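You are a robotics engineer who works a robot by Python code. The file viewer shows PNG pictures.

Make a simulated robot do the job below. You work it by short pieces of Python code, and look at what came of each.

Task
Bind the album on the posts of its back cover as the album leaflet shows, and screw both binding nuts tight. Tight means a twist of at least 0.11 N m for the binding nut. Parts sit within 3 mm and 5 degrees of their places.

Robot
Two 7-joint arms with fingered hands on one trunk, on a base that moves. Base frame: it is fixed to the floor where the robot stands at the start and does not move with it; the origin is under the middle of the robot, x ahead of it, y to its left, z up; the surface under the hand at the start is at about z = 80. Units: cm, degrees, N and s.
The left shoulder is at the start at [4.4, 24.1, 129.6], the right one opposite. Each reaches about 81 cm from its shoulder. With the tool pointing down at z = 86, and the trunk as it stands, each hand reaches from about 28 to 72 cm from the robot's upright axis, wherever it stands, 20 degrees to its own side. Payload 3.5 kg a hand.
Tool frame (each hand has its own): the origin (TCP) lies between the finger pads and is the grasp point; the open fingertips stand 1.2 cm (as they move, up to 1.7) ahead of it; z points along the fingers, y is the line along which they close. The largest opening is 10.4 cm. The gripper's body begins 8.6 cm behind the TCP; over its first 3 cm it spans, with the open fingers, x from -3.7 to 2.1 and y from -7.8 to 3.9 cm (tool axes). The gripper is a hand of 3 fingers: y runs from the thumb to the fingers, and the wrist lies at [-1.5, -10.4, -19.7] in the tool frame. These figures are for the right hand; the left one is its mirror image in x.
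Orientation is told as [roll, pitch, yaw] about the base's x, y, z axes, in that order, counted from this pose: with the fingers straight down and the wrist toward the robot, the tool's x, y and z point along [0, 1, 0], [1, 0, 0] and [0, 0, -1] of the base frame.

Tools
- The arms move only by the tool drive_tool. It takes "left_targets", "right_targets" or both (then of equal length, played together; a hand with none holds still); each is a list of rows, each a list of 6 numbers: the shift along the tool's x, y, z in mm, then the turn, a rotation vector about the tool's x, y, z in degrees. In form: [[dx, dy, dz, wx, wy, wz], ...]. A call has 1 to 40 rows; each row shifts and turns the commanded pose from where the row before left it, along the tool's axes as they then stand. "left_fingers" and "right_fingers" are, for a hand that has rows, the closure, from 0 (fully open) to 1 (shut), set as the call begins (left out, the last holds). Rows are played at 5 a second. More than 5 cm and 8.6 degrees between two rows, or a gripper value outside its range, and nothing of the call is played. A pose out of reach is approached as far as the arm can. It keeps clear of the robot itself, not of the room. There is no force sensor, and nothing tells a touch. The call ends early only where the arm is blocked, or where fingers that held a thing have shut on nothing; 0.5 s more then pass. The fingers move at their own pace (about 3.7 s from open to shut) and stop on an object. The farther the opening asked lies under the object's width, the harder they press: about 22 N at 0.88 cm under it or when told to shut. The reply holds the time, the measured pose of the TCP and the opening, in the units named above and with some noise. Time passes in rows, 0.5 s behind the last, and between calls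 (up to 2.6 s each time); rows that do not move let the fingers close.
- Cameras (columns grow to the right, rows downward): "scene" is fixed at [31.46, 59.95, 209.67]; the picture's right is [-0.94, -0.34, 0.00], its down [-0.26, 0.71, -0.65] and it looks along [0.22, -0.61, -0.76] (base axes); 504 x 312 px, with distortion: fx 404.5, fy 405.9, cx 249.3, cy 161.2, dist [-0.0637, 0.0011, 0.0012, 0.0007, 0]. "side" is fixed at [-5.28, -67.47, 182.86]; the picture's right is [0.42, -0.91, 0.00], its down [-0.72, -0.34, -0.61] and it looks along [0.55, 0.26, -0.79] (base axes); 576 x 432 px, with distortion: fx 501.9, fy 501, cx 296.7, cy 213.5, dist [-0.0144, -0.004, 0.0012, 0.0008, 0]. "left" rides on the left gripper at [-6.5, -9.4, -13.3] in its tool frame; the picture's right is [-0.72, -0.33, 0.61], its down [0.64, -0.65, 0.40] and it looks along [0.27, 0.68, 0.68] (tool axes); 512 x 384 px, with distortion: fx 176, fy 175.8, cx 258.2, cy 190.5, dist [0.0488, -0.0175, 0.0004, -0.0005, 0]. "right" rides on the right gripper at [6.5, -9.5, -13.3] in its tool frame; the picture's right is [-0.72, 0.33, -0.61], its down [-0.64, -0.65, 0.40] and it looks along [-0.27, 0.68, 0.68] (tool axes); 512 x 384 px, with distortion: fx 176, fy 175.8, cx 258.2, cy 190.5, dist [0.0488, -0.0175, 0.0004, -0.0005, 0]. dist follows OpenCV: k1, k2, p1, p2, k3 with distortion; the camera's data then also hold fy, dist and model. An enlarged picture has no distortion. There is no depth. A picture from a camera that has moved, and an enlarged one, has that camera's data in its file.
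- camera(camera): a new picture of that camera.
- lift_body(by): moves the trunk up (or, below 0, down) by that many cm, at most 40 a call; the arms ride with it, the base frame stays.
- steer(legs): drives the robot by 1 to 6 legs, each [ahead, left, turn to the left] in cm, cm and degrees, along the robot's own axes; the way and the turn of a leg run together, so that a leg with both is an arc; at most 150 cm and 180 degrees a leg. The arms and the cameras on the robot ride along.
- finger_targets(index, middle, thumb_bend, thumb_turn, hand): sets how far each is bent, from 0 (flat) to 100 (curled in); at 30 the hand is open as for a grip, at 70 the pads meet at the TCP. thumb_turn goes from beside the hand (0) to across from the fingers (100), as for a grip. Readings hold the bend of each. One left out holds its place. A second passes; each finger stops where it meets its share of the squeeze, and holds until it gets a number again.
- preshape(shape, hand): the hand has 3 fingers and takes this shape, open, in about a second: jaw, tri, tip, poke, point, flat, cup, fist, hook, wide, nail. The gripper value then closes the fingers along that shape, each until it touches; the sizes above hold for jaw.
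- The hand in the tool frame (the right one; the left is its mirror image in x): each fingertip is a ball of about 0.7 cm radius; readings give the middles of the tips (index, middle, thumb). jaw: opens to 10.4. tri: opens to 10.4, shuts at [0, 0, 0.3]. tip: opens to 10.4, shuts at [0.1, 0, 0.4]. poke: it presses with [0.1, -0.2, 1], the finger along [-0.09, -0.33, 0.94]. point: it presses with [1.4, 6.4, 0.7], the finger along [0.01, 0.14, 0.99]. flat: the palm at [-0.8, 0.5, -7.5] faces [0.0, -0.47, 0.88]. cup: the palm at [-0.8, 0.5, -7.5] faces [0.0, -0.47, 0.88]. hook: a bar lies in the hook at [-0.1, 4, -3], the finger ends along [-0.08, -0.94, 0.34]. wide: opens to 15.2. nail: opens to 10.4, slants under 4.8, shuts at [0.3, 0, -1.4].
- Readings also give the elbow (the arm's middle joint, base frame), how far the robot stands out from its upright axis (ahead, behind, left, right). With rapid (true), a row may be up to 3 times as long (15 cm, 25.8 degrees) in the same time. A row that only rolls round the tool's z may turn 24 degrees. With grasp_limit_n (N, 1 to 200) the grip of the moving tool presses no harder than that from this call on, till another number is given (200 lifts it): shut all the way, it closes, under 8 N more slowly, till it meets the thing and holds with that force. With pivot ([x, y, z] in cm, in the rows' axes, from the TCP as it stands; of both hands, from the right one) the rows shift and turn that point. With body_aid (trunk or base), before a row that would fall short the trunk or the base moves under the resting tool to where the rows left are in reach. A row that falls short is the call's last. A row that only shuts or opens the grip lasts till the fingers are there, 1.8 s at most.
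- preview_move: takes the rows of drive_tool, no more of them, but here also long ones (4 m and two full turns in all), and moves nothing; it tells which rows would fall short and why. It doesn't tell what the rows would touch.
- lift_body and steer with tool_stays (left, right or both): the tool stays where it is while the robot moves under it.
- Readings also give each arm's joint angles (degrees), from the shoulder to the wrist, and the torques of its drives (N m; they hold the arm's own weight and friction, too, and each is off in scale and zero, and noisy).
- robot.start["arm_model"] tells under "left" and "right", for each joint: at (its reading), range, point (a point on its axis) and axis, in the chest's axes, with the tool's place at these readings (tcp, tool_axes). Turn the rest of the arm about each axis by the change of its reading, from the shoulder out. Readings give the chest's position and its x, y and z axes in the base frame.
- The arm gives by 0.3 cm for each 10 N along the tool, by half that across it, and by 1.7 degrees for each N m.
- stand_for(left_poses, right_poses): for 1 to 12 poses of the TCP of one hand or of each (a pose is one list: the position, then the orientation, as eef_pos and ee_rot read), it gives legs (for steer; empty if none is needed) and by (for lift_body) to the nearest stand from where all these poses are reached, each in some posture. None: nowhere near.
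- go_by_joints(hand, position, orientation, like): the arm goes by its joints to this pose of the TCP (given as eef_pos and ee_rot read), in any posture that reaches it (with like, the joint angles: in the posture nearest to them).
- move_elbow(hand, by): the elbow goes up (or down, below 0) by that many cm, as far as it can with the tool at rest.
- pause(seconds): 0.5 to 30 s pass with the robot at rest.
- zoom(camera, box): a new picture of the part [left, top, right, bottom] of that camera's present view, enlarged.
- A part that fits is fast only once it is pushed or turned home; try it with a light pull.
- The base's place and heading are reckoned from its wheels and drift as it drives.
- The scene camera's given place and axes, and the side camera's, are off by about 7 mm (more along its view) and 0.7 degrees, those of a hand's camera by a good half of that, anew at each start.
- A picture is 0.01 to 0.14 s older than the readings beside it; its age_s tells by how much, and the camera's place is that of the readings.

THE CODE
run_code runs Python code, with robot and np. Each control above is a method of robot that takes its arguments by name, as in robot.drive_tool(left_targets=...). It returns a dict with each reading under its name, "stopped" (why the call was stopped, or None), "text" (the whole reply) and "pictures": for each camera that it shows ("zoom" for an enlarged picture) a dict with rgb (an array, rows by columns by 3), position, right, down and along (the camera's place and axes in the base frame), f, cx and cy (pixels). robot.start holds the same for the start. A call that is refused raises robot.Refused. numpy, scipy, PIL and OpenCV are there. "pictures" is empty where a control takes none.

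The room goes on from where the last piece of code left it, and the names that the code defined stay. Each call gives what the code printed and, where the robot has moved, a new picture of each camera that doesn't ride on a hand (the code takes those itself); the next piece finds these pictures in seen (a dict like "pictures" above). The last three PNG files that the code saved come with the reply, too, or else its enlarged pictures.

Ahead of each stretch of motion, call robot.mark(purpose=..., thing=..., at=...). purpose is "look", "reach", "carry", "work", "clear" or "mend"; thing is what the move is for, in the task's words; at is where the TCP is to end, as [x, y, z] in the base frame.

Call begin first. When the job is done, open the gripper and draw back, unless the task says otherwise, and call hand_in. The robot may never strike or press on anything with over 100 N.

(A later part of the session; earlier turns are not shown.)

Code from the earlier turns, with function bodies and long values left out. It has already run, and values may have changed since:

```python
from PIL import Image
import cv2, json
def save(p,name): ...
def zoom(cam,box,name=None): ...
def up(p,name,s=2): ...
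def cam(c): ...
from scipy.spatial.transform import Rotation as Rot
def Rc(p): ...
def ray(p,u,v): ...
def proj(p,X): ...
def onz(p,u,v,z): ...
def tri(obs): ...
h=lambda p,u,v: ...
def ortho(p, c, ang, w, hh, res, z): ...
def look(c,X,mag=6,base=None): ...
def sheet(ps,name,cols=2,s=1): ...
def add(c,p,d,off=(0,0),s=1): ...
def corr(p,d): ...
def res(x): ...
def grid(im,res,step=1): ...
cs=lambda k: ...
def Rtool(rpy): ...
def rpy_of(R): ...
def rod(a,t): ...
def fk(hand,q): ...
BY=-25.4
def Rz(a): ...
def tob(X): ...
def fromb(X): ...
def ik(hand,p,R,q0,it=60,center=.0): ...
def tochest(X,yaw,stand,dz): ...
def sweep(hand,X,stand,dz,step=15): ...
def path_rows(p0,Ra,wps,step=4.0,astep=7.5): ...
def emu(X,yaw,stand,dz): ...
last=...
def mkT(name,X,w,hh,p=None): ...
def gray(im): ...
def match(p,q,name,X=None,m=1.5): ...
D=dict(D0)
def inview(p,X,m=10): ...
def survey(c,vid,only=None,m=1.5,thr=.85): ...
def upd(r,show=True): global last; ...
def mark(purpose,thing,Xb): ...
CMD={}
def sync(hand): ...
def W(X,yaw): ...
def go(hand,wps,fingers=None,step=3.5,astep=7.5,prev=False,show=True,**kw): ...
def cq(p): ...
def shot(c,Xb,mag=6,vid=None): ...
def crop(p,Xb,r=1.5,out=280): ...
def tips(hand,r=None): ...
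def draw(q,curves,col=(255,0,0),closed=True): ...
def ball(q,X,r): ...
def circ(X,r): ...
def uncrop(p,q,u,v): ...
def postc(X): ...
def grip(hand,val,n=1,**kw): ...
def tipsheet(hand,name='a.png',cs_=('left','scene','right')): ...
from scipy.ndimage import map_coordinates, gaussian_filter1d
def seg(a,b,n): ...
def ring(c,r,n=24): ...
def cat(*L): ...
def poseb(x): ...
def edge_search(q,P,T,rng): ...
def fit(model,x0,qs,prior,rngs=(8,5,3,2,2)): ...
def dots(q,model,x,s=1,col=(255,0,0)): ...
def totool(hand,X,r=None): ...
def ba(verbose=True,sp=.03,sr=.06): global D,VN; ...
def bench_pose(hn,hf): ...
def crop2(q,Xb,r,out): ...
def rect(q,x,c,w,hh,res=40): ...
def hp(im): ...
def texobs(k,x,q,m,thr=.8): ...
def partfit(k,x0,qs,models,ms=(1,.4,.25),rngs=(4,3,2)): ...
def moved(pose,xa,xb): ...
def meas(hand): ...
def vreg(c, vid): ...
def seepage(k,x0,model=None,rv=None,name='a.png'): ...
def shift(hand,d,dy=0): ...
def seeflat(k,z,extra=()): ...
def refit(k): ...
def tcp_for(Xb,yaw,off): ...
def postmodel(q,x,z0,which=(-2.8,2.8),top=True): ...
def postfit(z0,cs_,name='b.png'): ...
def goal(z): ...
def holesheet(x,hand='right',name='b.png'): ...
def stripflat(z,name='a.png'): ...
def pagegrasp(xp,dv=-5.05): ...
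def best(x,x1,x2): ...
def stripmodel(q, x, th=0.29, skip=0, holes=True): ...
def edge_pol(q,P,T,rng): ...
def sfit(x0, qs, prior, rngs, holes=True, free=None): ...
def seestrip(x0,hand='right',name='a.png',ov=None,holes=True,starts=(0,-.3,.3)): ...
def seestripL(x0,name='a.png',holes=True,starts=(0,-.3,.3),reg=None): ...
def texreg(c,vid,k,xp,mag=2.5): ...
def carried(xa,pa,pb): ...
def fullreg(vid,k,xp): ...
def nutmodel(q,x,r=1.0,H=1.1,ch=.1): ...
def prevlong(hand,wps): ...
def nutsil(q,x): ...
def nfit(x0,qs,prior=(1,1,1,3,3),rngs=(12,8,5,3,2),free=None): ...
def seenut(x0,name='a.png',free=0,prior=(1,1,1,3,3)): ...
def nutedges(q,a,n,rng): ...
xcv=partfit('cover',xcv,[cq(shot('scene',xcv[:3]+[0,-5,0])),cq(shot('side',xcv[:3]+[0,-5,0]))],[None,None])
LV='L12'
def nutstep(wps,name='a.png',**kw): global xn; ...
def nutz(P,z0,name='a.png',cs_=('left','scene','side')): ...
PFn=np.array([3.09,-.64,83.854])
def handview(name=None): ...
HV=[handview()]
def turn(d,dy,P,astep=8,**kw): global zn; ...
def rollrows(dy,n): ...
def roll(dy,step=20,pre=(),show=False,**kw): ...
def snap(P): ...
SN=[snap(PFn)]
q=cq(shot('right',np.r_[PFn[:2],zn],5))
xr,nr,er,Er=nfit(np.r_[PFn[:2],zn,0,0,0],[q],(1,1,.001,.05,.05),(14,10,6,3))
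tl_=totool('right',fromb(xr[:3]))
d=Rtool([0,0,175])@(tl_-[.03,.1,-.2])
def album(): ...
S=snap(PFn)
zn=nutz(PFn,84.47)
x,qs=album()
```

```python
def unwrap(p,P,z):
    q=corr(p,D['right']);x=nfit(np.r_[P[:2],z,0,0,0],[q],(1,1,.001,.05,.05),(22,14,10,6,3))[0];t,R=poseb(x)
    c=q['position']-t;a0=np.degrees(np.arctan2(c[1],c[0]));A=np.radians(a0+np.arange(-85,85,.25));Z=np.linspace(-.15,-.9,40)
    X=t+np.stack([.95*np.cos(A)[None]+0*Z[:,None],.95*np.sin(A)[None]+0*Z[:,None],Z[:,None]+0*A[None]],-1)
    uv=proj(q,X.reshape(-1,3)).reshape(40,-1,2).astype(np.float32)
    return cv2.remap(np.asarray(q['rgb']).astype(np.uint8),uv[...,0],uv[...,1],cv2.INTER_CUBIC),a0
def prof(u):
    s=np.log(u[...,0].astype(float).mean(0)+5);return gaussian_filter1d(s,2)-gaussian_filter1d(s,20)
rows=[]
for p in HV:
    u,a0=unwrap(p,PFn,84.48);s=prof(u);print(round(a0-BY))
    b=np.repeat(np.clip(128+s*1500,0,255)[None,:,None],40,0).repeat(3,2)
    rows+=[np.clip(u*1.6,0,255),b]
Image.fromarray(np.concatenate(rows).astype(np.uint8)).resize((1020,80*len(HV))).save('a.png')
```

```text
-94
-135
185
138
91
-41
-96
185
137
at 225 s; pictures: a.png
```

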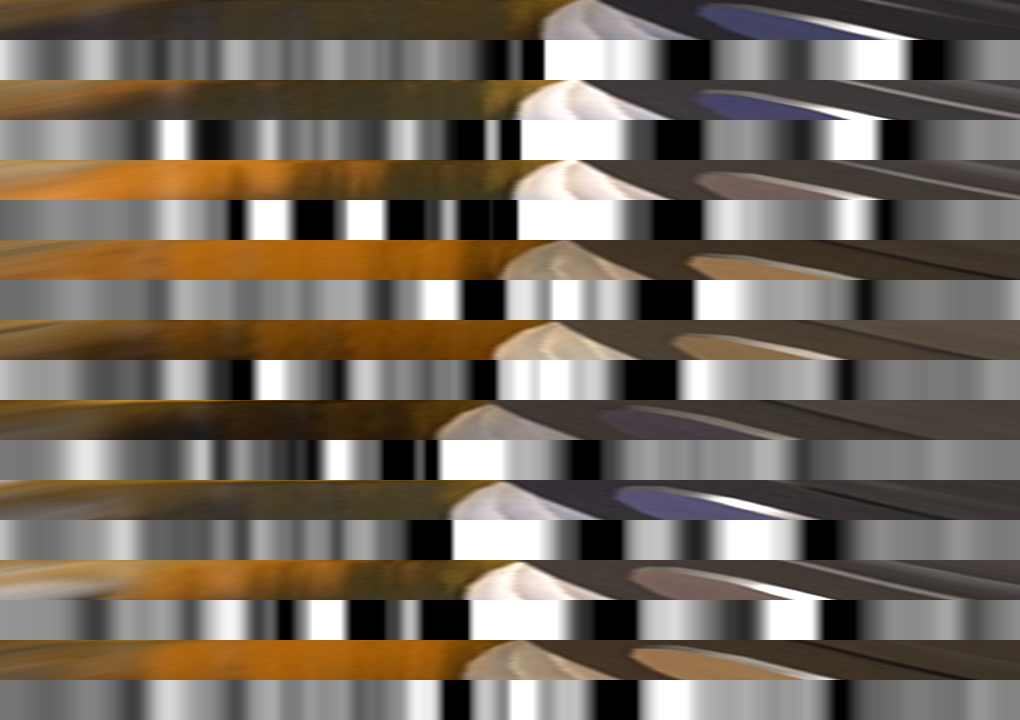

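```python
def avgzoom(c,box,n=3):
    ps=[robot.zoom(camera=c,box=box)['pictures']['zoom'] for i in range(n)]
    p=dict(ps[0]);p['rgb']=np.mean([np.asarray(q['rgb'],float) for q in ps],0);p['cam']=c;p['vid']=LV if c=='left' else None;return p
def ribviews(P):
    h=handview();im=np.asarray(h['rgb']).astype(float)[165:305,160:300]
    a=cv2.resize(np.clip(im*1.6,0,255).astype(np.uint8),(380,380),interpolation=cv2.INTER_CUBIC)
    s=snap(P);return [a]+[np.clip(crop(p,np.r_[P[:2],83.9],1.4,380)['rgb']*1.6,0,255) for p in s[:2]],h
RV=[ribviews(PFn)]
for i in range(2):
    roll(-7.5);RV.append(ribviews(PFn));print(last['right_joint torques'],last['right_fingertips'])
sheet([im for r in RV for im in r[0]],'a.png',3)
def ribsheet(hs,P,z,name='b.png'):
    rows=[]
    for p in hs:
        u,a0=unwrap(p,P,z);s=prof(u);b=np.repeat(np.clip(128+s*2000,0,255)[None,:,None],40,0).repeat(3,2);rows+=[np.clip(u*1.6,0,255)[:,60:380],b[:,60:380]]
    Image.fromarray(np.concatenate(rows).astype(np.uint8)).resize((960,80*len(hs))).save(name)
ribsheet([r[1] for r in RV],PFn,84.48)
```

```text
[9.83, -0.3, 4.42, 3.02, 0.1, 0.07, 0.05] [[0.87, 0.78, 0.43], [-0.76, 1.17, 0.37], [-0.05, -1.5, 0.3]]
[9.22, -1.03, 3.95, 2.75, 0.11, 0.28, 0.05] [[0.87, 0.78, 0.43], [-0.76, 1.17, 0.37], [-0.05, -1.5, 0.3]]
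at 226 s; pictures: scene, side, a.png, b.png
```

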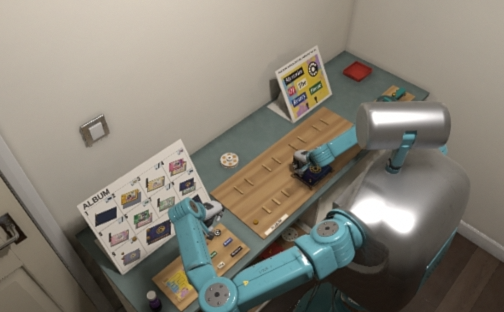

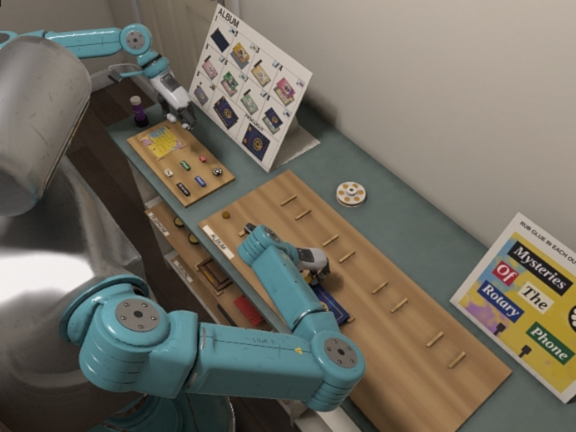

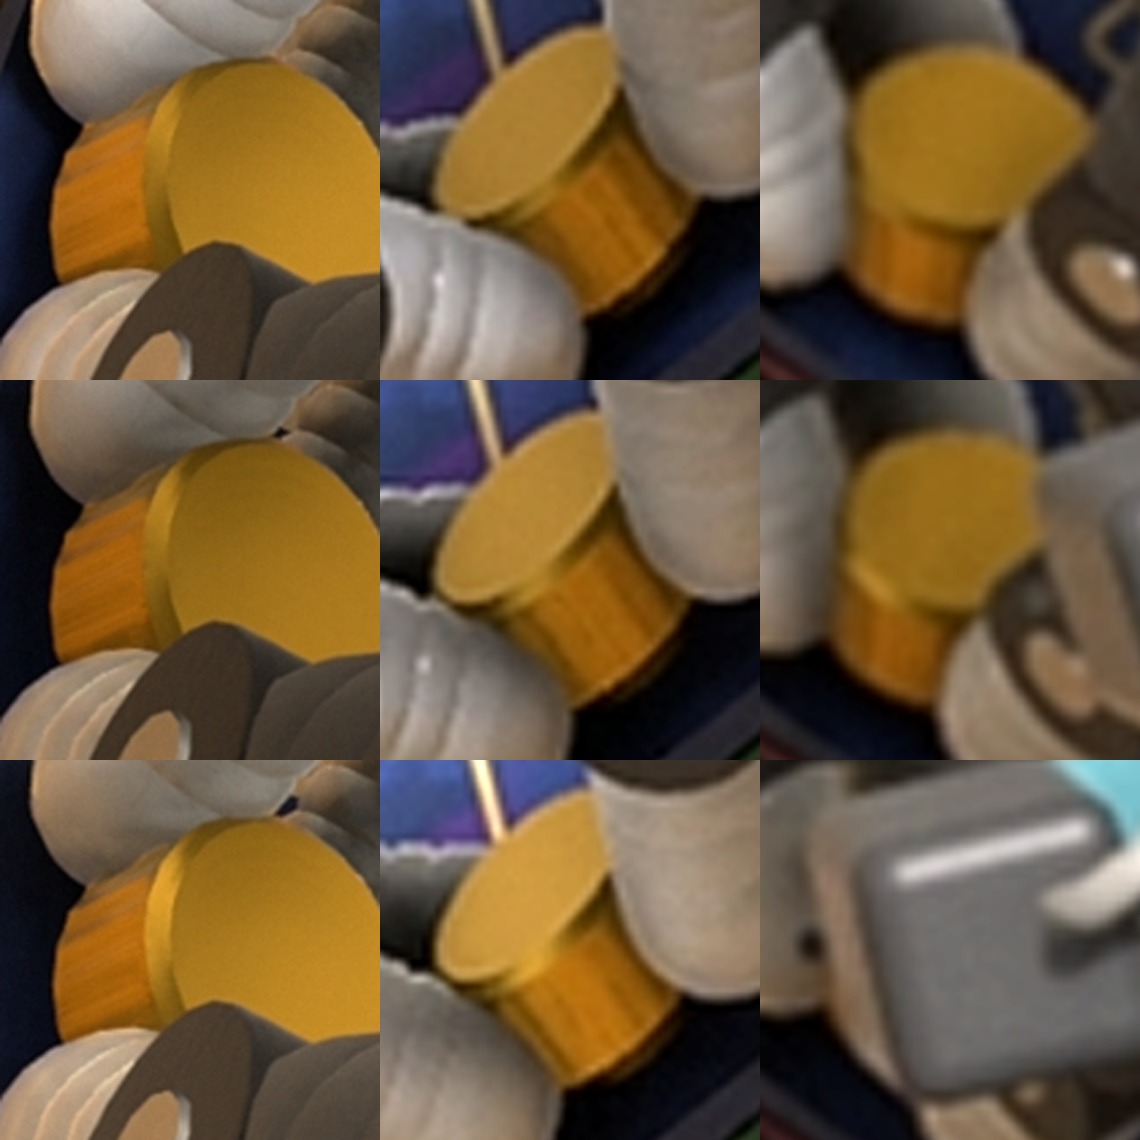

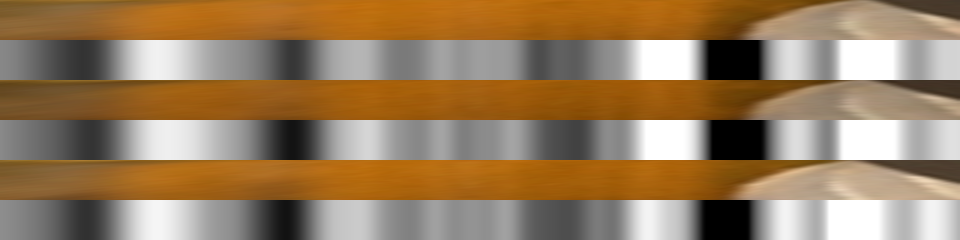

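```python
def hcrop():
    h=handview();im=np.asarray(h['rgb']).astype(float)[160:310,155:305];g=170/np.percentile(im[50:100,30:60,0],90)
    return cv2.resize(np.clip(im*min(g,3),0,255).astype(np.uint8),(380,380),interpolation=cv2.INTER_CUBIC)
def yawc(): return shift('right',[0,0,0])[1][2]
def info(): print(round(yawc(),1),tob(last['right_eef_pos']),(np.array(last['right_ee_rot'])-[0,0,BY]),last['right_finger_gap'],last['right_fingertips'],last['right_joint torques'])
HC=[hcrop()]
roll(-22.5,7.5);HC.append(hcrop());info()
upd(robot.drive_tool(right_targets=[[0]*6],right_fingers=.68),False)
roll(37.5,19,pre=[[0,0,-2,0,0,0]])
SN.append(snap(PFn));zn=nutz(PFn,84.45,'c.png');xn=seenut(np.r_[PFn[:2],zn,0,0,0],'c.png')
sheet([crop(p,np.r_[PFn[:2],83.5],2.2,380) for p in SN[0]+SN[-1]],'c.png',3)
sheet(HC,'a.png',3)
```

```text
-45.5 [ 3.248 -0.676 84.14 ] [  0.1  -0.2 -45.5] 0.94 [[0.87, 0.78, 0.43], [-0.76, 1.17, 0.37], [0.03, -1.54, 0.28]] [9.42, -1.21, 3.59, 2.51, 0.37, -0.21, -0.01]
nut z [ 3.088 -0.641 84.446] [81, 92, 44] 0.71 [('left', 84.447), ('scene', 84.498), ('side', 84.319)] | in tool [-0.14   0.061 -0.335] [76]
nut [ 3.07  -0.728 84.432  2.928  1.839  0.     2.985  1.787] [71, 89, 94, 43] 0.52 tool [-0.084  0.04  -0.322]
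at 230 s; pictures: scene, side, c.png, a.png
```

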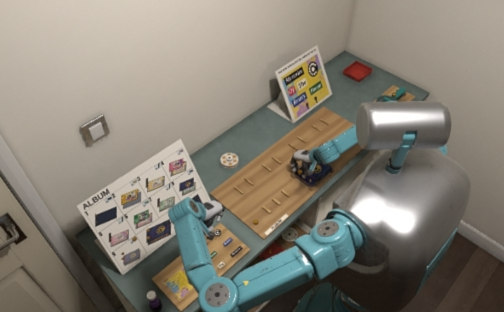

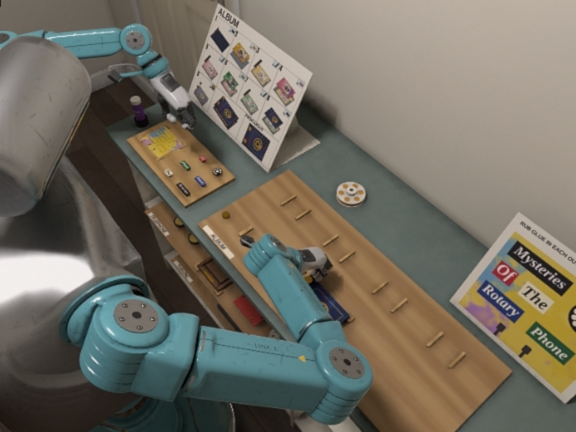

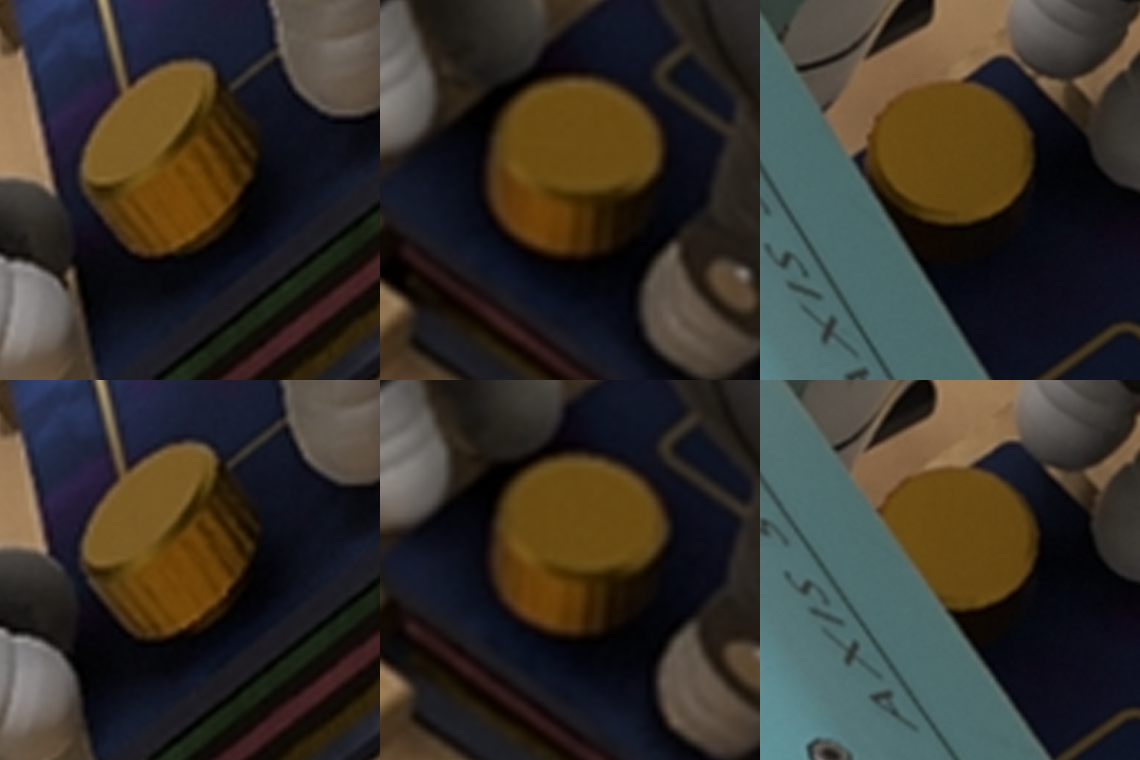

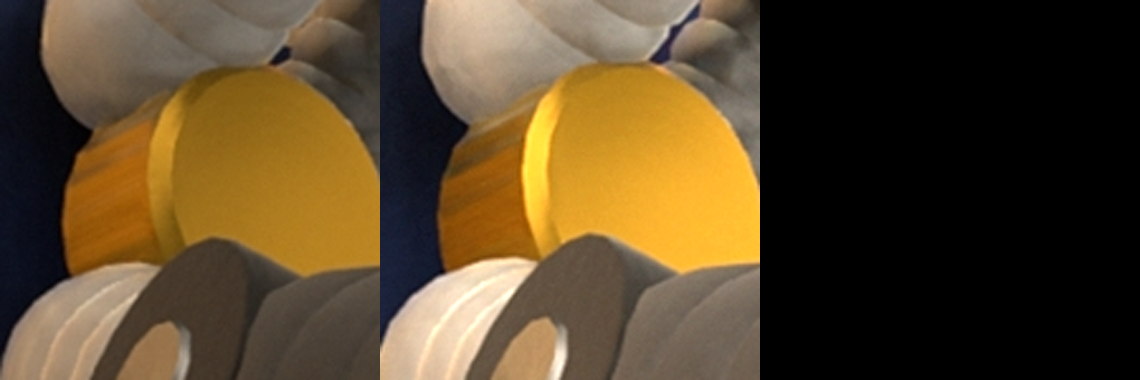

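```python
def intool(P,z):
    q=cq(shot('right',np.r_[P[:2],z],5));xr,nr,er,Er=nfit(np.r_[P[:2],z,0,0,0],[q],(1,1,.001,.05,.05),(22,14,10,6,3));return totool('right',fromb(xr[:3]))
def windback(P,y1=175,d=(0,-.2,0)):
    R=CMD['right'][1];dy=y1-yawc();n=int(np.ceil((dy-8)/22))
    rows=rollrows(dy-8,n);R1=R@Rot.from_rotvec([0,0,-np.radians(dy-8)]).as_matrix()
    rows=rows+[list(R1.T@Rz(BY)@np.array(d)*10)+[0,0,-8]]
    r=upd(robot.drive_tool(right_targets=[list(map(float,r)) for r in rows]),False)
    CMD['right']=(CMD['right'][0]+Rz(BY)@np.array(d),R@Rot.from_rotvec([0,0,-np.radians(dy)]).as_matrix())
    if r['stopped']:print(r['text']);sync('right')
def stroke(P,parts,force=12,name='a.png'):
    upd(robot.drive_tool(right_targets=[[0]*6],right_fingers=1.,grasp_limit_n=force),False);info();HC=[hcrop()]
    for wps in parts:
        go('right',[(*shift('right',d,dy),1) for d,dy in wps],astep=8.4,show=False);info();HC.append(hcrop())
    sheet(HC,name,3)
def release(P,to=-8):
    global zn
    upd(robot.drive_tool(right_targets=[[0]*6],right_fingers=.68),False)
    roll(to-yawc(),20,pre=[[0,0,-2,0,0,0]])
    x=seenut(np.r_[P[:2],zn-.05,0,0,0],'c.png');zn=x[2];SN.append(snap(P))
    sheet([crop(p,np.r_[P[:2],83.5],2.2,380) for p in SN[-2]+SN[-1]],'c.png',3);return x
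PFn=np.array([3.07,-.69,83.85]);zn=84.43
windback(PFn);print(intool(PFn,zn),tob(CMD['right'][0]))
PARTS_=[[([0,.1,-.22],-8),([0,.2,-.24],-112.5)],[([0,0,-.01],-67.5)],[([0,0,0],-37.5)]]
stroke(PFn,PARTS_)
```

```text
[ 0.086  0.227 -0.23 ] [ 3.168 -0.826 84.53 ]
175.0 [ 3.262 -0.847 84.17 ] [ -0.1   0.  174.9] 1.21 [[0.88, 1.04, 0.37], [-0.83, 1.0, 0.32], [0.07, -1.4, 0.22]] [15.18, -0.98, 3.59, 0.21, 0.4, -0.48, 0.04]
62.5 [ 3.181 -0.653 83.99 ] [-0.1  0.  62.2] 1.21 [[0.88, 1.02, 0.3], [-0.92, 1.06, 0.32], [0.07, -1.4, 0.22]] [10.75, 0.3, 4.61, 1.25, 0.15, 0.41, 0.05]
-5.0 [ 3.03  -0.636 84.03 ] [ 0.  -0.4 -5.3] 1.22 [[0.88, 1.02, 0.3], [-0.92, 1.06, 0.32], [0.07, -1.4, 0.22]] [10.57, 0.27, 4.7, 3.17, -0.3, 0.15, 0.07]
-42.5 [ 3.035 -0.578 84.01 ] [ -0.1   0.  -42.9] 1.26 [[0.88, 1.02, 0.3], [-0.92, 1.06, 0.32], [0.07, -1.4, 0.22]] [10.19, -1.37, 4.07, 3.02, 0.02, -0.09, 0.03]
at 241 s; pictures: scene, side, a.png
```

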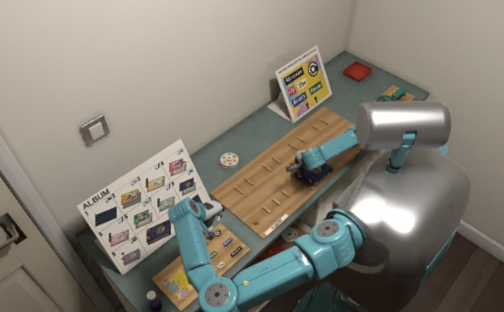

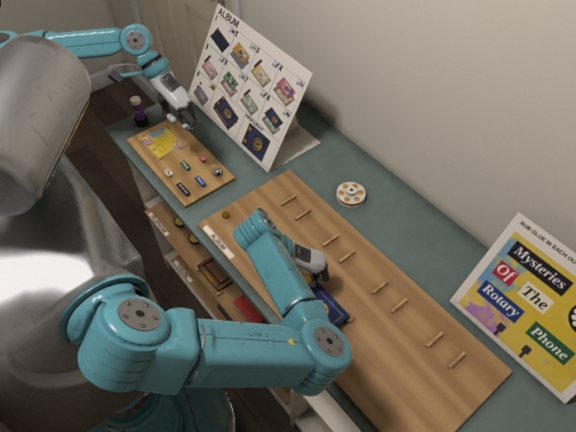

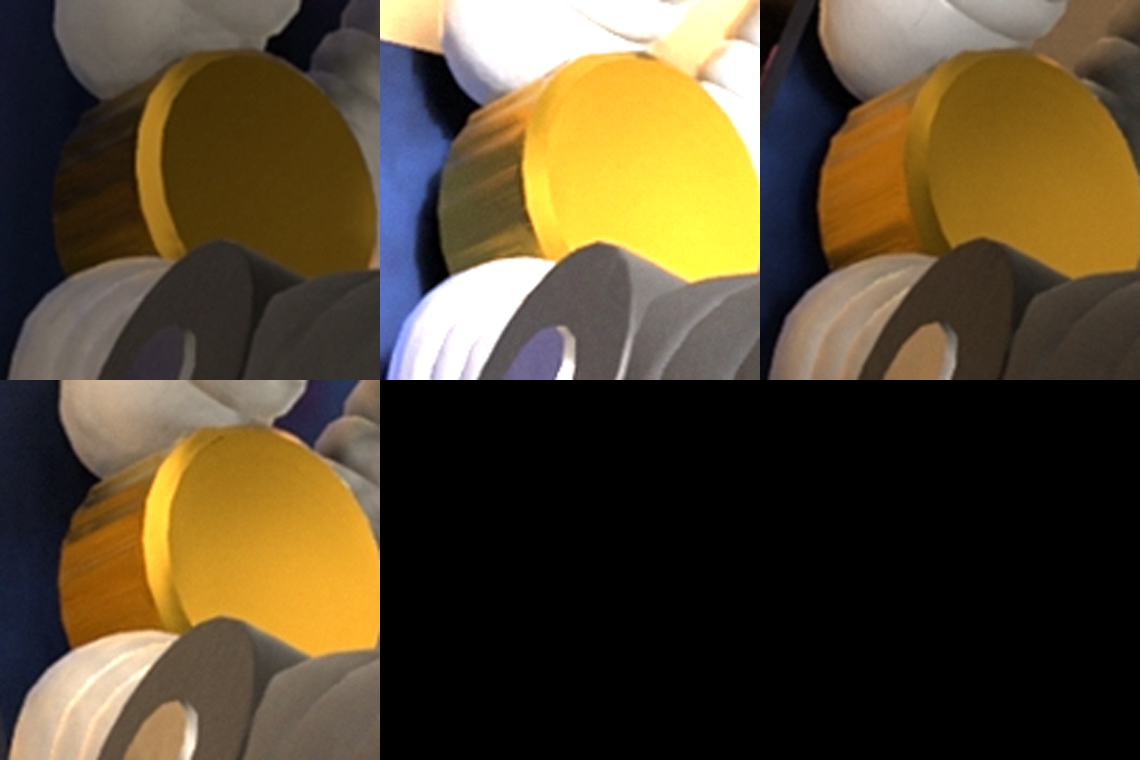

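```python
x=release(PFn)
windback(PFn);print(intool(PFn,zn),tob(CMD['right'][0]))
stroke(PFn,PARTS_)
```

```text
nut [ 3.119 -0.682 84.387  2.886  1.984 -0.     5.229 -2.298] [75, 92, 84, 49] 0.51 tool [-0.066  0.19  -0.056]
[ 0.003  0.054 -0.096] [ 3.168 -0.826 84.48 ]
175.0 [ 2.923 -0.831 84.35 ] [  0.3   0.  174.5] 1.04 [[0.79, 0.96, 0.36], [-0.8, 1.05, 0.37], [-0.02, -1.53, 0.37]] [15.54, -1.09, 3.83, 0.38, 0.46, -0.49, 0.07]
62.5 [ 3.159 -0.675 84.1  ] [ 0.  -0.1 62.2] 1.09 [[0.88, 0.91, 0.41], [-0.8, 1.05, 0.37], [0.03, -1.33, 0.16]] [11.39, -0.54, 5.17, 1.11, 0.31, 0.54, 0.11]
-5.0 [ 3.177 -0.644 84.09 ] [ 0.   0.1 -5.3] 1.14 [[0.88, 0.91, 0.41], [-0.8, 1.05, 0.37], [0.03, -1.33, 0.16]] [11.1, -0.56, 4.59, 2.75, -0.14, 0.29, 0.05]
-42.5 [ 3.186 -0.662 84.09 ] [  0.1   0.1 -42.9] 1.04 [[0.9, 1.0, 0.37], [-0.8, 1.05, 0.37], [0.1, -1.43, 0.35]] [10.35, -0.29, 4.05, 2.24, -0.12, -0.08, 0.03]
at 255 s; pictures: scene, side, c.png, a.png
```

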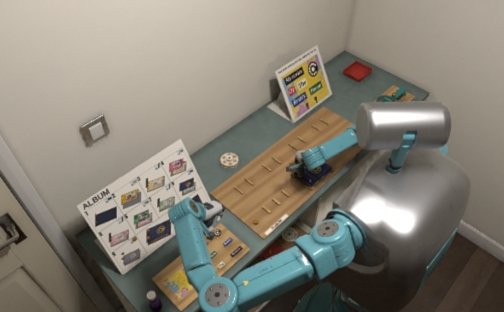

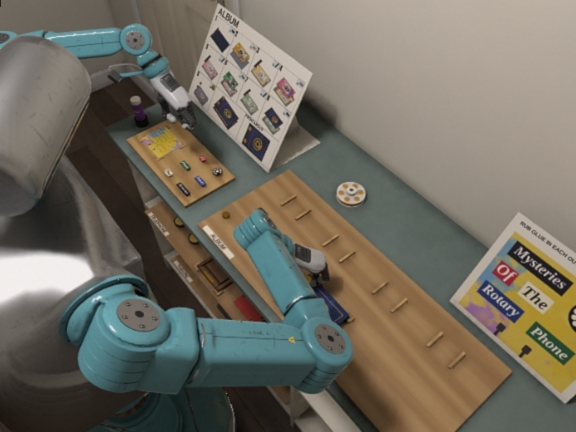

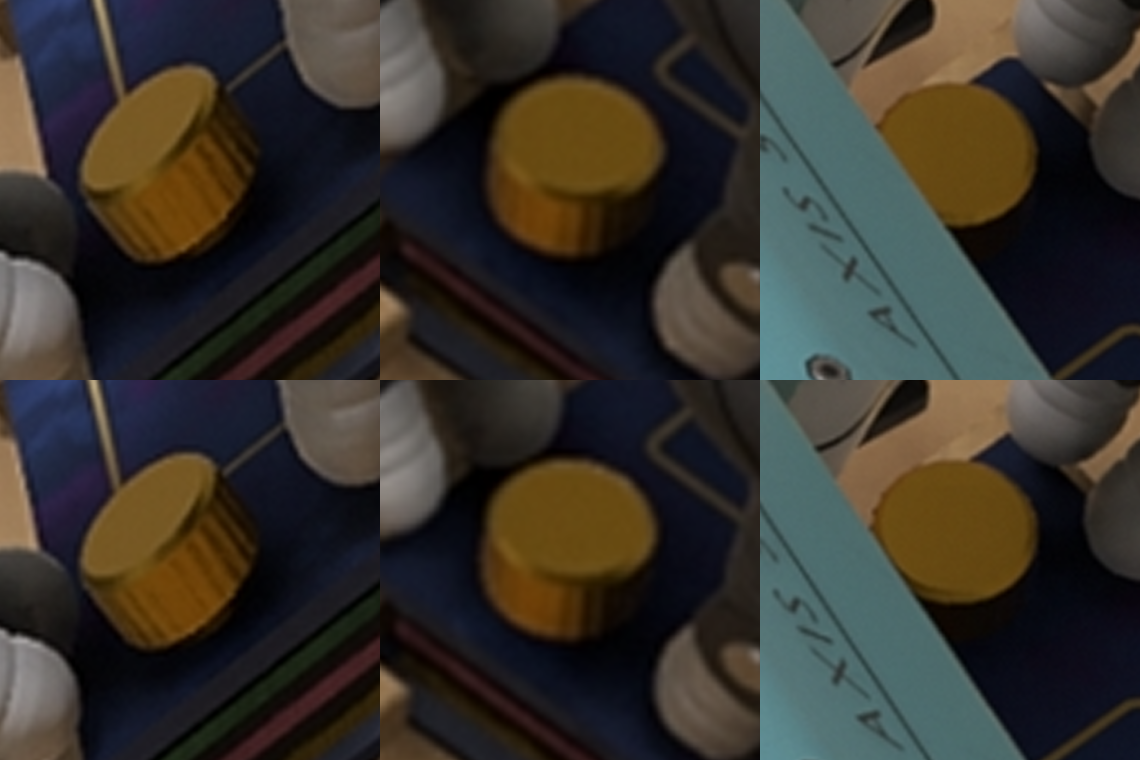

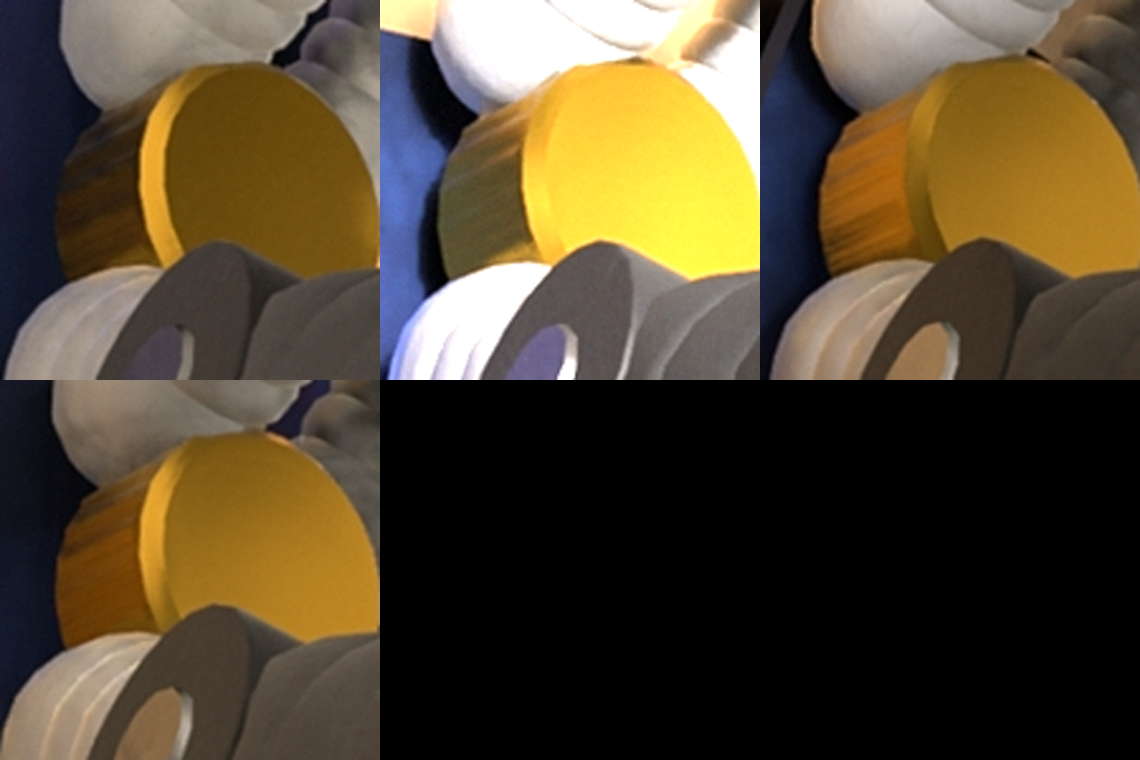

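```python
x=release(PFn)
windback(PFn,d=(0,-.2,.03));print(intool(PFn,zn),tob(CMD['right'][0]))
stroke(PFn,PARTS_)
```

```text
nut [ 3.053 -0.664 84.347  4.145  2.899  0.     7.499 -7.498] [75, 90, 83, 43] 0.41 tool [-0.13   0.013 -0.117]
[ 0.012  0.151 -0.087] [ 3.168 -0.826 84.46 ]
175.0 [ 3.184 -0.729 84.21 ] [  0.    0.2 175. ] 1.25 [[1.02, 1.01, 0.36], [-0.9, 1.04, 0.33], [0.01, -1.58, 0.25]] [15.76, -0.94, 3.92, 0.58, 0.55, -0.42, 0.07]
62.5 [ 3.034 -0.435 84.15 ] [-0.1  0.  62.4] 1.12 [[0.79, 0.93, 0.37], [-0.83, 1.13, 0.32], [-0.09, -1.5, 0.2]] [11.5, 0.14, 5.26, 1.55, 0.23, 0.6, 0.13]
-5.0 [ 3.047 -0.44  84.15 ] [ 0.2 -0.1 -5.4] 1.02 [[0.93, 0.92, 0.4], [-0.85, 1.12, 0.46], [0.0, -1.4, 0.23]] [10.0, 1.07, 4.24, 2.41, -0.34, 0.14, 0.08]
-42.5 [ 3.017 -0.399 84.16 ] [  0.2   0.  -42.7] 1.09 [[0.93, 0.92, 0.4], [-0.85, 1.22, 0.39], [0.01, -1.42, 0.25]] [10.07, -1.66, 3.95, 2.91, 0.05, -0.11, 0.03]
at 270 s; pictures: scene, side, c.png, a.png
```

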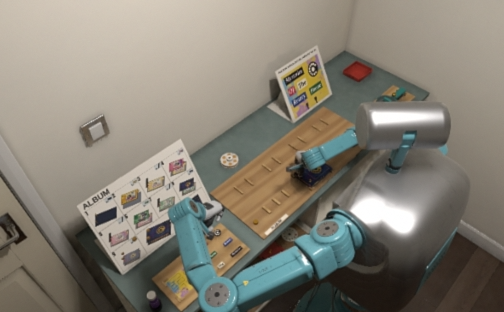

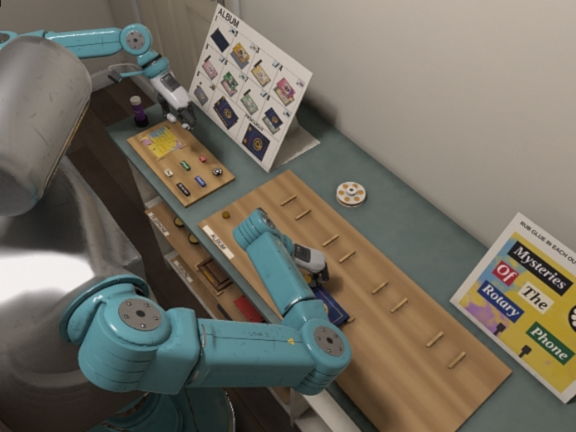

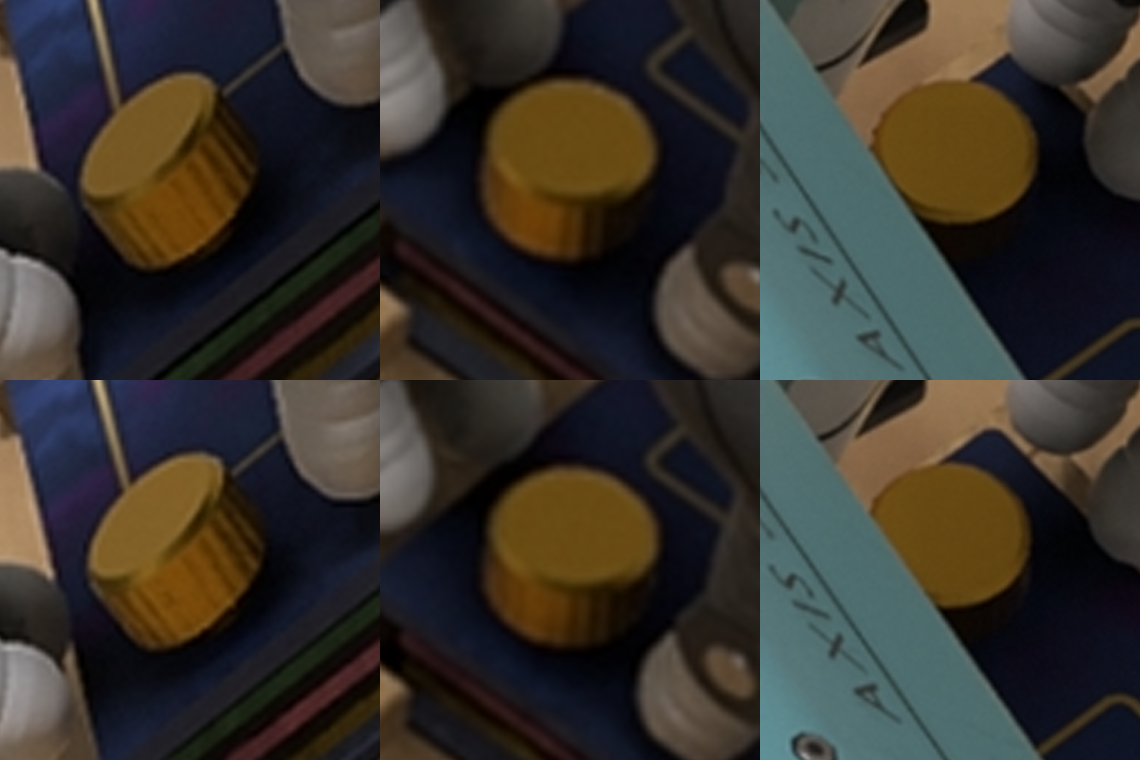

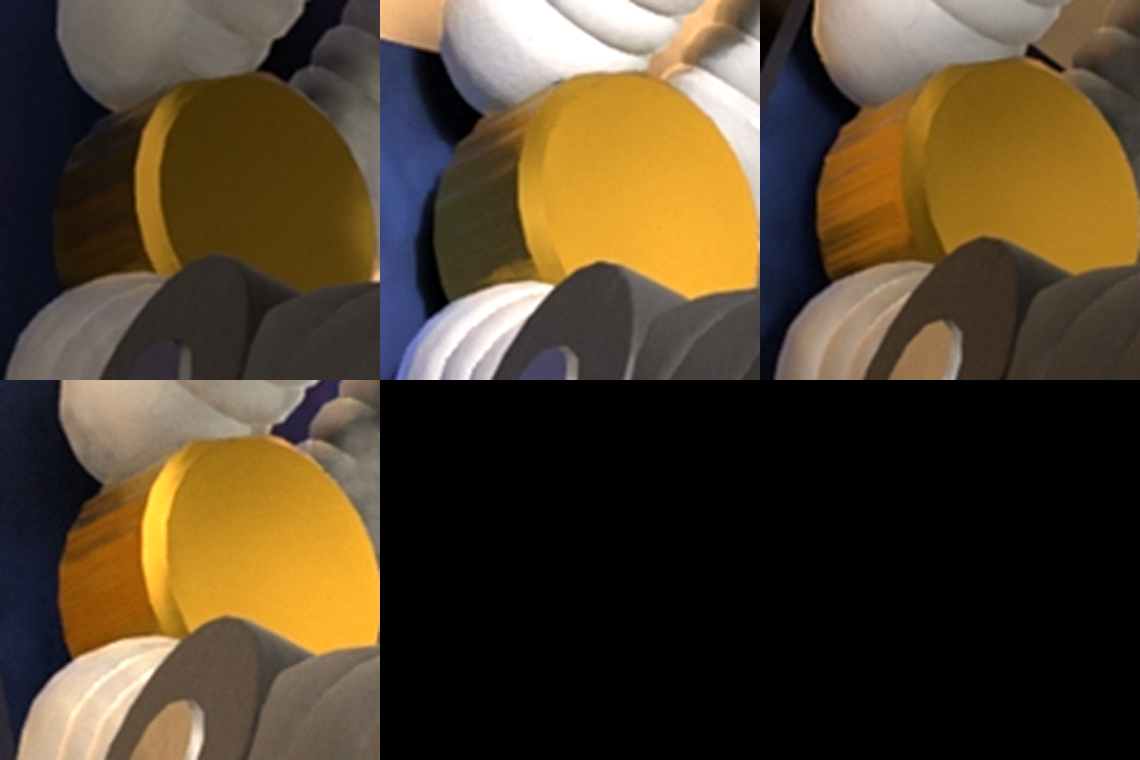

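```python
x=release(PFn)
windback(PFn,d=(0,-.27,0));print(intool(PFn,zn),tob(CMD['right'][0]))
P6=[[([0,.1,-.2],-8),([0,.15,-.22],-67.5)],[([0,.05,0],-52.5)],[([0,0,0],-37.5)],[([0,0,0],-22.5)],[([0,0,0],-22.5)]]
stroke(PFn,P6)
x,qs=album()
```

```text
nut [ 3.043 -0.658 84.293  3.836  1.681 -0.     8.043  3.982] [58, 93, 84, 44] 0.44 tool [-0.248  0.036 -0.132]
[ 0.132 -0.029 -0.144] [ 3.168 -0.896 84.41 ]
175.0 [ 3.225 -0.721 84.18 ] [ -0.2   0.  174.6] 1.02 [[0.82, 1.05, 0.42], [-0.99, 1.09, 0.38], [0.0, -1.46, 0.34]] [15.25, -0.91, 3.96, 0.47, 0.59, -0.36, 0.01]
107.5 [ 3.061 -0.632 84.   ] [  0.2  -0.2 107.2] 1.09 [[0.93, 0.9, 0.4], [-0.99, 1.09, 0.38], [0.0, -1.46, 0.34]] [12.62, -0.68, 5.57, 1.38, 0.9, 0.59, 0.05]
55.0 [ 3.176 -0.478 84.14 ] [-0.2  0.1 54.8] 1.06 [[0.93, 0.9, 0.4], [-0.99, 1.09, 0.38], [-0.05, -1.5, 0.2]] [11.42, -0.33, 5.56, 1.55, 0.15, 0.87, 0.05]
17.5 [ 3.212 -0.461 84.14 ] [-0.1 -0.1 17.2] 1.05 [[0.93, 0.9, 0.4], [-0.99, 1.09, 0.38], [-0.05, -1.38, 0.27]] [10.8, 0.63, 5.42, 2.42, -0.5, 0.45, 0.11]
-5.0 [ 3.199 -0.456 84.12 ] [ 0.1 -0.1 -5.1] 1.08 [[0.89, 0.99, 0.43], [-0.99, 1.09, 0.38], [-0.05, -1.38, 0.27]] [9.99, 0.17, 4.28, 2.18, -0.25, 0.19, 0.11]
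-27.5 [ 3.172 -0.447 84.11 ] [  0.2  -0.1 -27.8] 1.15 [[0.89, 0.99, 0.43], [-0.99, 1.09, 0.38], [0.18, -1.31, 0.22]] [9.1, 0.26, 3.27, 2.98, 0.28, -0.04, 0.0]
cover tex [ 0.141 -0.55  82.941 -0.081 -0.032 -0.753] fin [ 0.144 -0.551 82.934 -0.118  0.019 -0.767] n [5, 6, 1] med 0.13 []
at 284 s; pictures: scene, side, c.png, a.png
```

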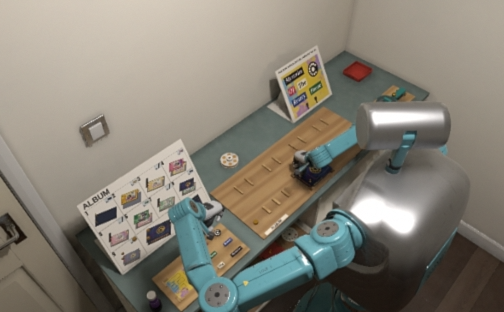

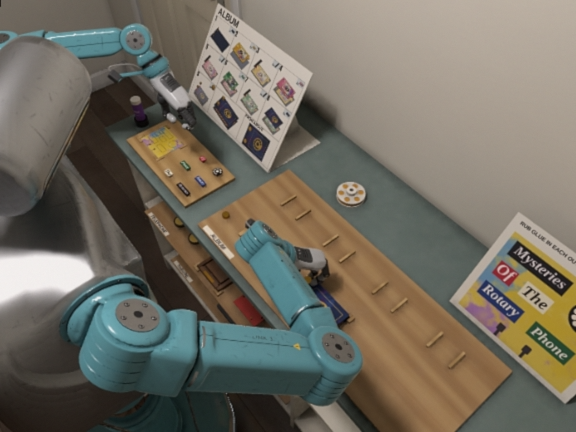

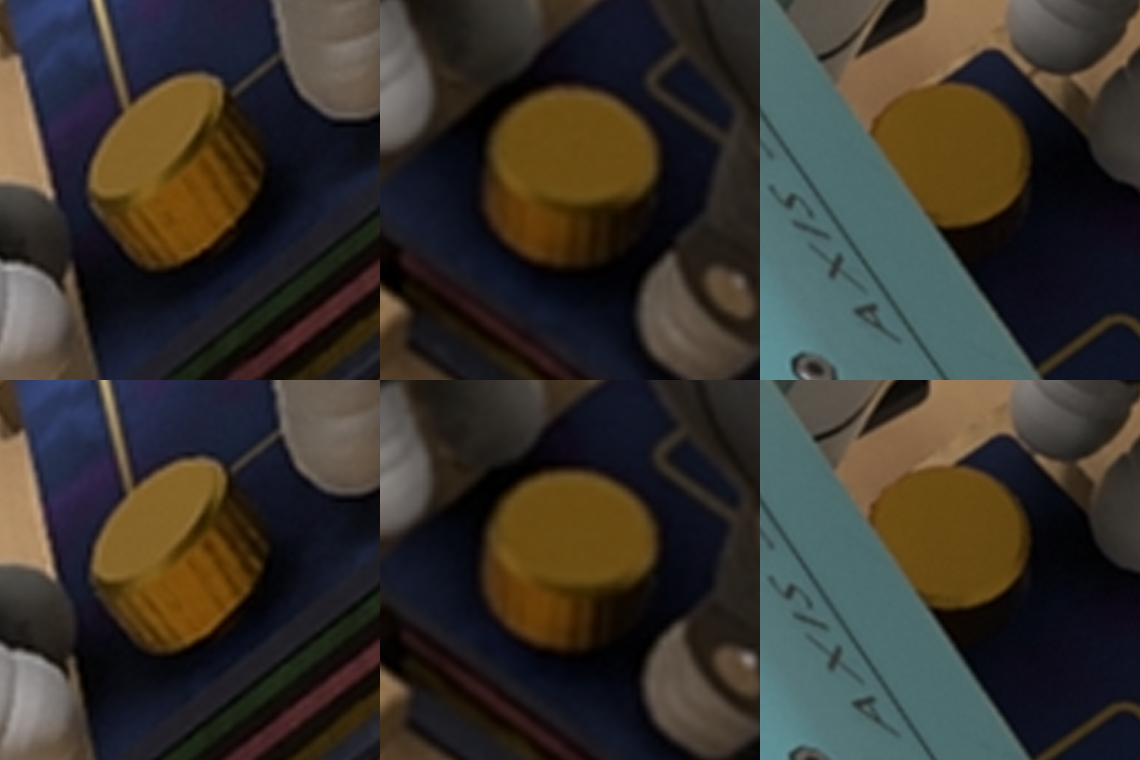

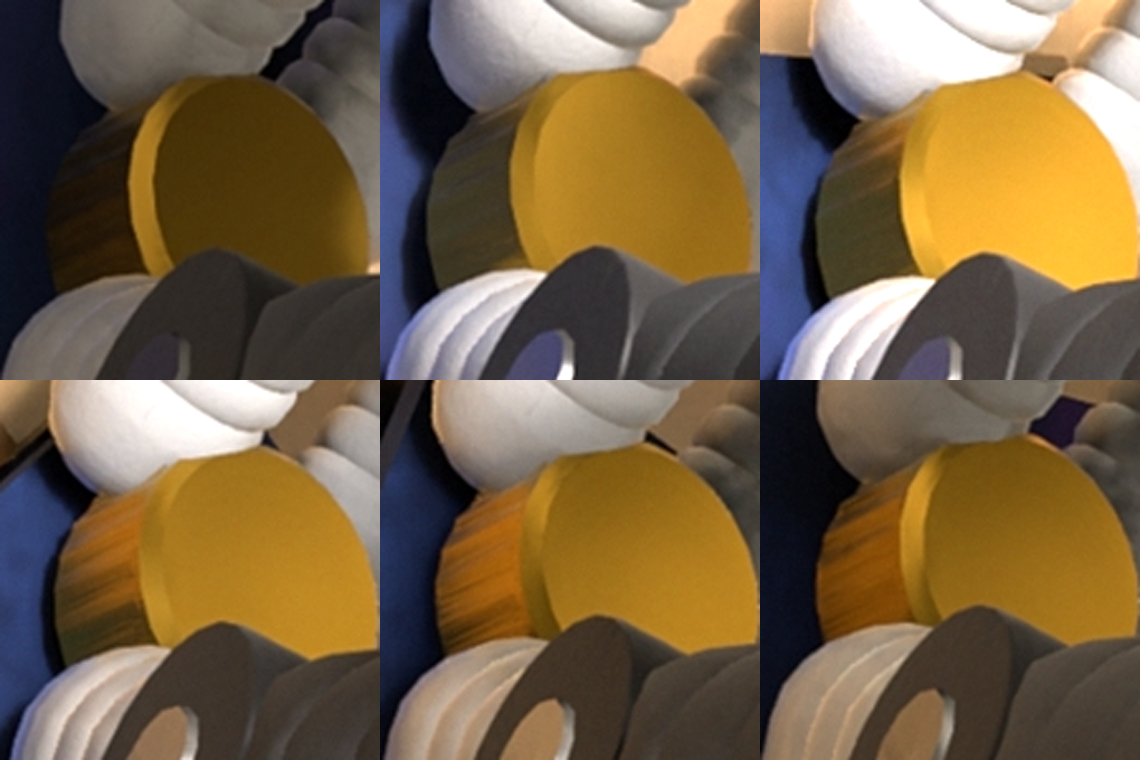

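```python
H0=hcrop();roll(-22.5,7.5);info();sheet([H0,hcrop()],'b.png')
x=release(PFn)
windback(PFn,d=(0,-.27,0));print(intool(PFn,zn),tob(CMD['right'][0]))
P7=[[([0,.08,-.18],-8),([0,.1,-.2],-37.5)],[([0,.05,0],-37.5)],[([0,0,0],-37.5)]]
stroke(PFn,P7)
x,qs=album()
```

```text
-50.0 [ 3.157 -0.554 84.05 ] [ -0.3  -0.2 -50.2] 1.18 [[0.89, 0.99, 0.43], [-0.99, 1.09, 0.38], [0.14, -1.42, 0.17]] [9.97, -1.75, 3.81, 2.86, 0.39, -0.11, 0.03]
nut [ 3.04  -0.643 84.23   3.345  1.331  0.     6.351  2.967] [66, 92, 79, 39] 0.36 tool [-0.024 -0.181 -0.01 ]
[-0.233  0.591  0.073] [ 3.168 -0.966 84.39 ]
175.0 [ 3.208 -0.872 84.14 ] [ -0.1   0.1 175. ] 1.39 [[0.85, 0.93, 0.31], [-0.92, 1.42, 0.38], [0.03, -1.4, 0.17]] [15.31, -1.48, 4.22, 0.49, 0.63, -0.44, 0.01]
137.5 [ 3.146 -0.858 84.08 ] [  0.    0.2 137.6] 1.06 [[0.82, 1.07, 0.46], [-0.89, 1.28, 0.47], [-0.17, -1.27, 0.35]] [13.43, -1.51, 5.2, 0.75, 0.93, 0.51, -0.04]
100.0 [ 3.108 -0.732 84.08 ] [ 0.2  0.2 99.8] 1.14 [[0.84, 0.9, 0.4], [-0.94, 1.3, 0.23], [-0.06, -1.44, 0.29]] [13.48, -0.76, 5.35, 1.46, 0.65, 0.97, -0.01]
62.5 [ 2.988 -0.689 84.11 ] [ 0.3 -0.2 62.4] 1.2 [[0.84, 0.9, 0.4], [-0.94, 1.3, 0.23], [-0.08, -1.28, 0.19]] [11.84, 0.05, 5.17, -0.05, -0.16, 0.49, 0.01]
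cover tex [ 0.265 -0.568 82.933 -0.203 -0.036 -1.213] fin [ 0.265 -0.568 82.933 -0.198 -0.031 -1.217] n [8, 10, 6] med 0.07 []
at 296 s; pictures: scene, side, b.png, c.png, a.png
```

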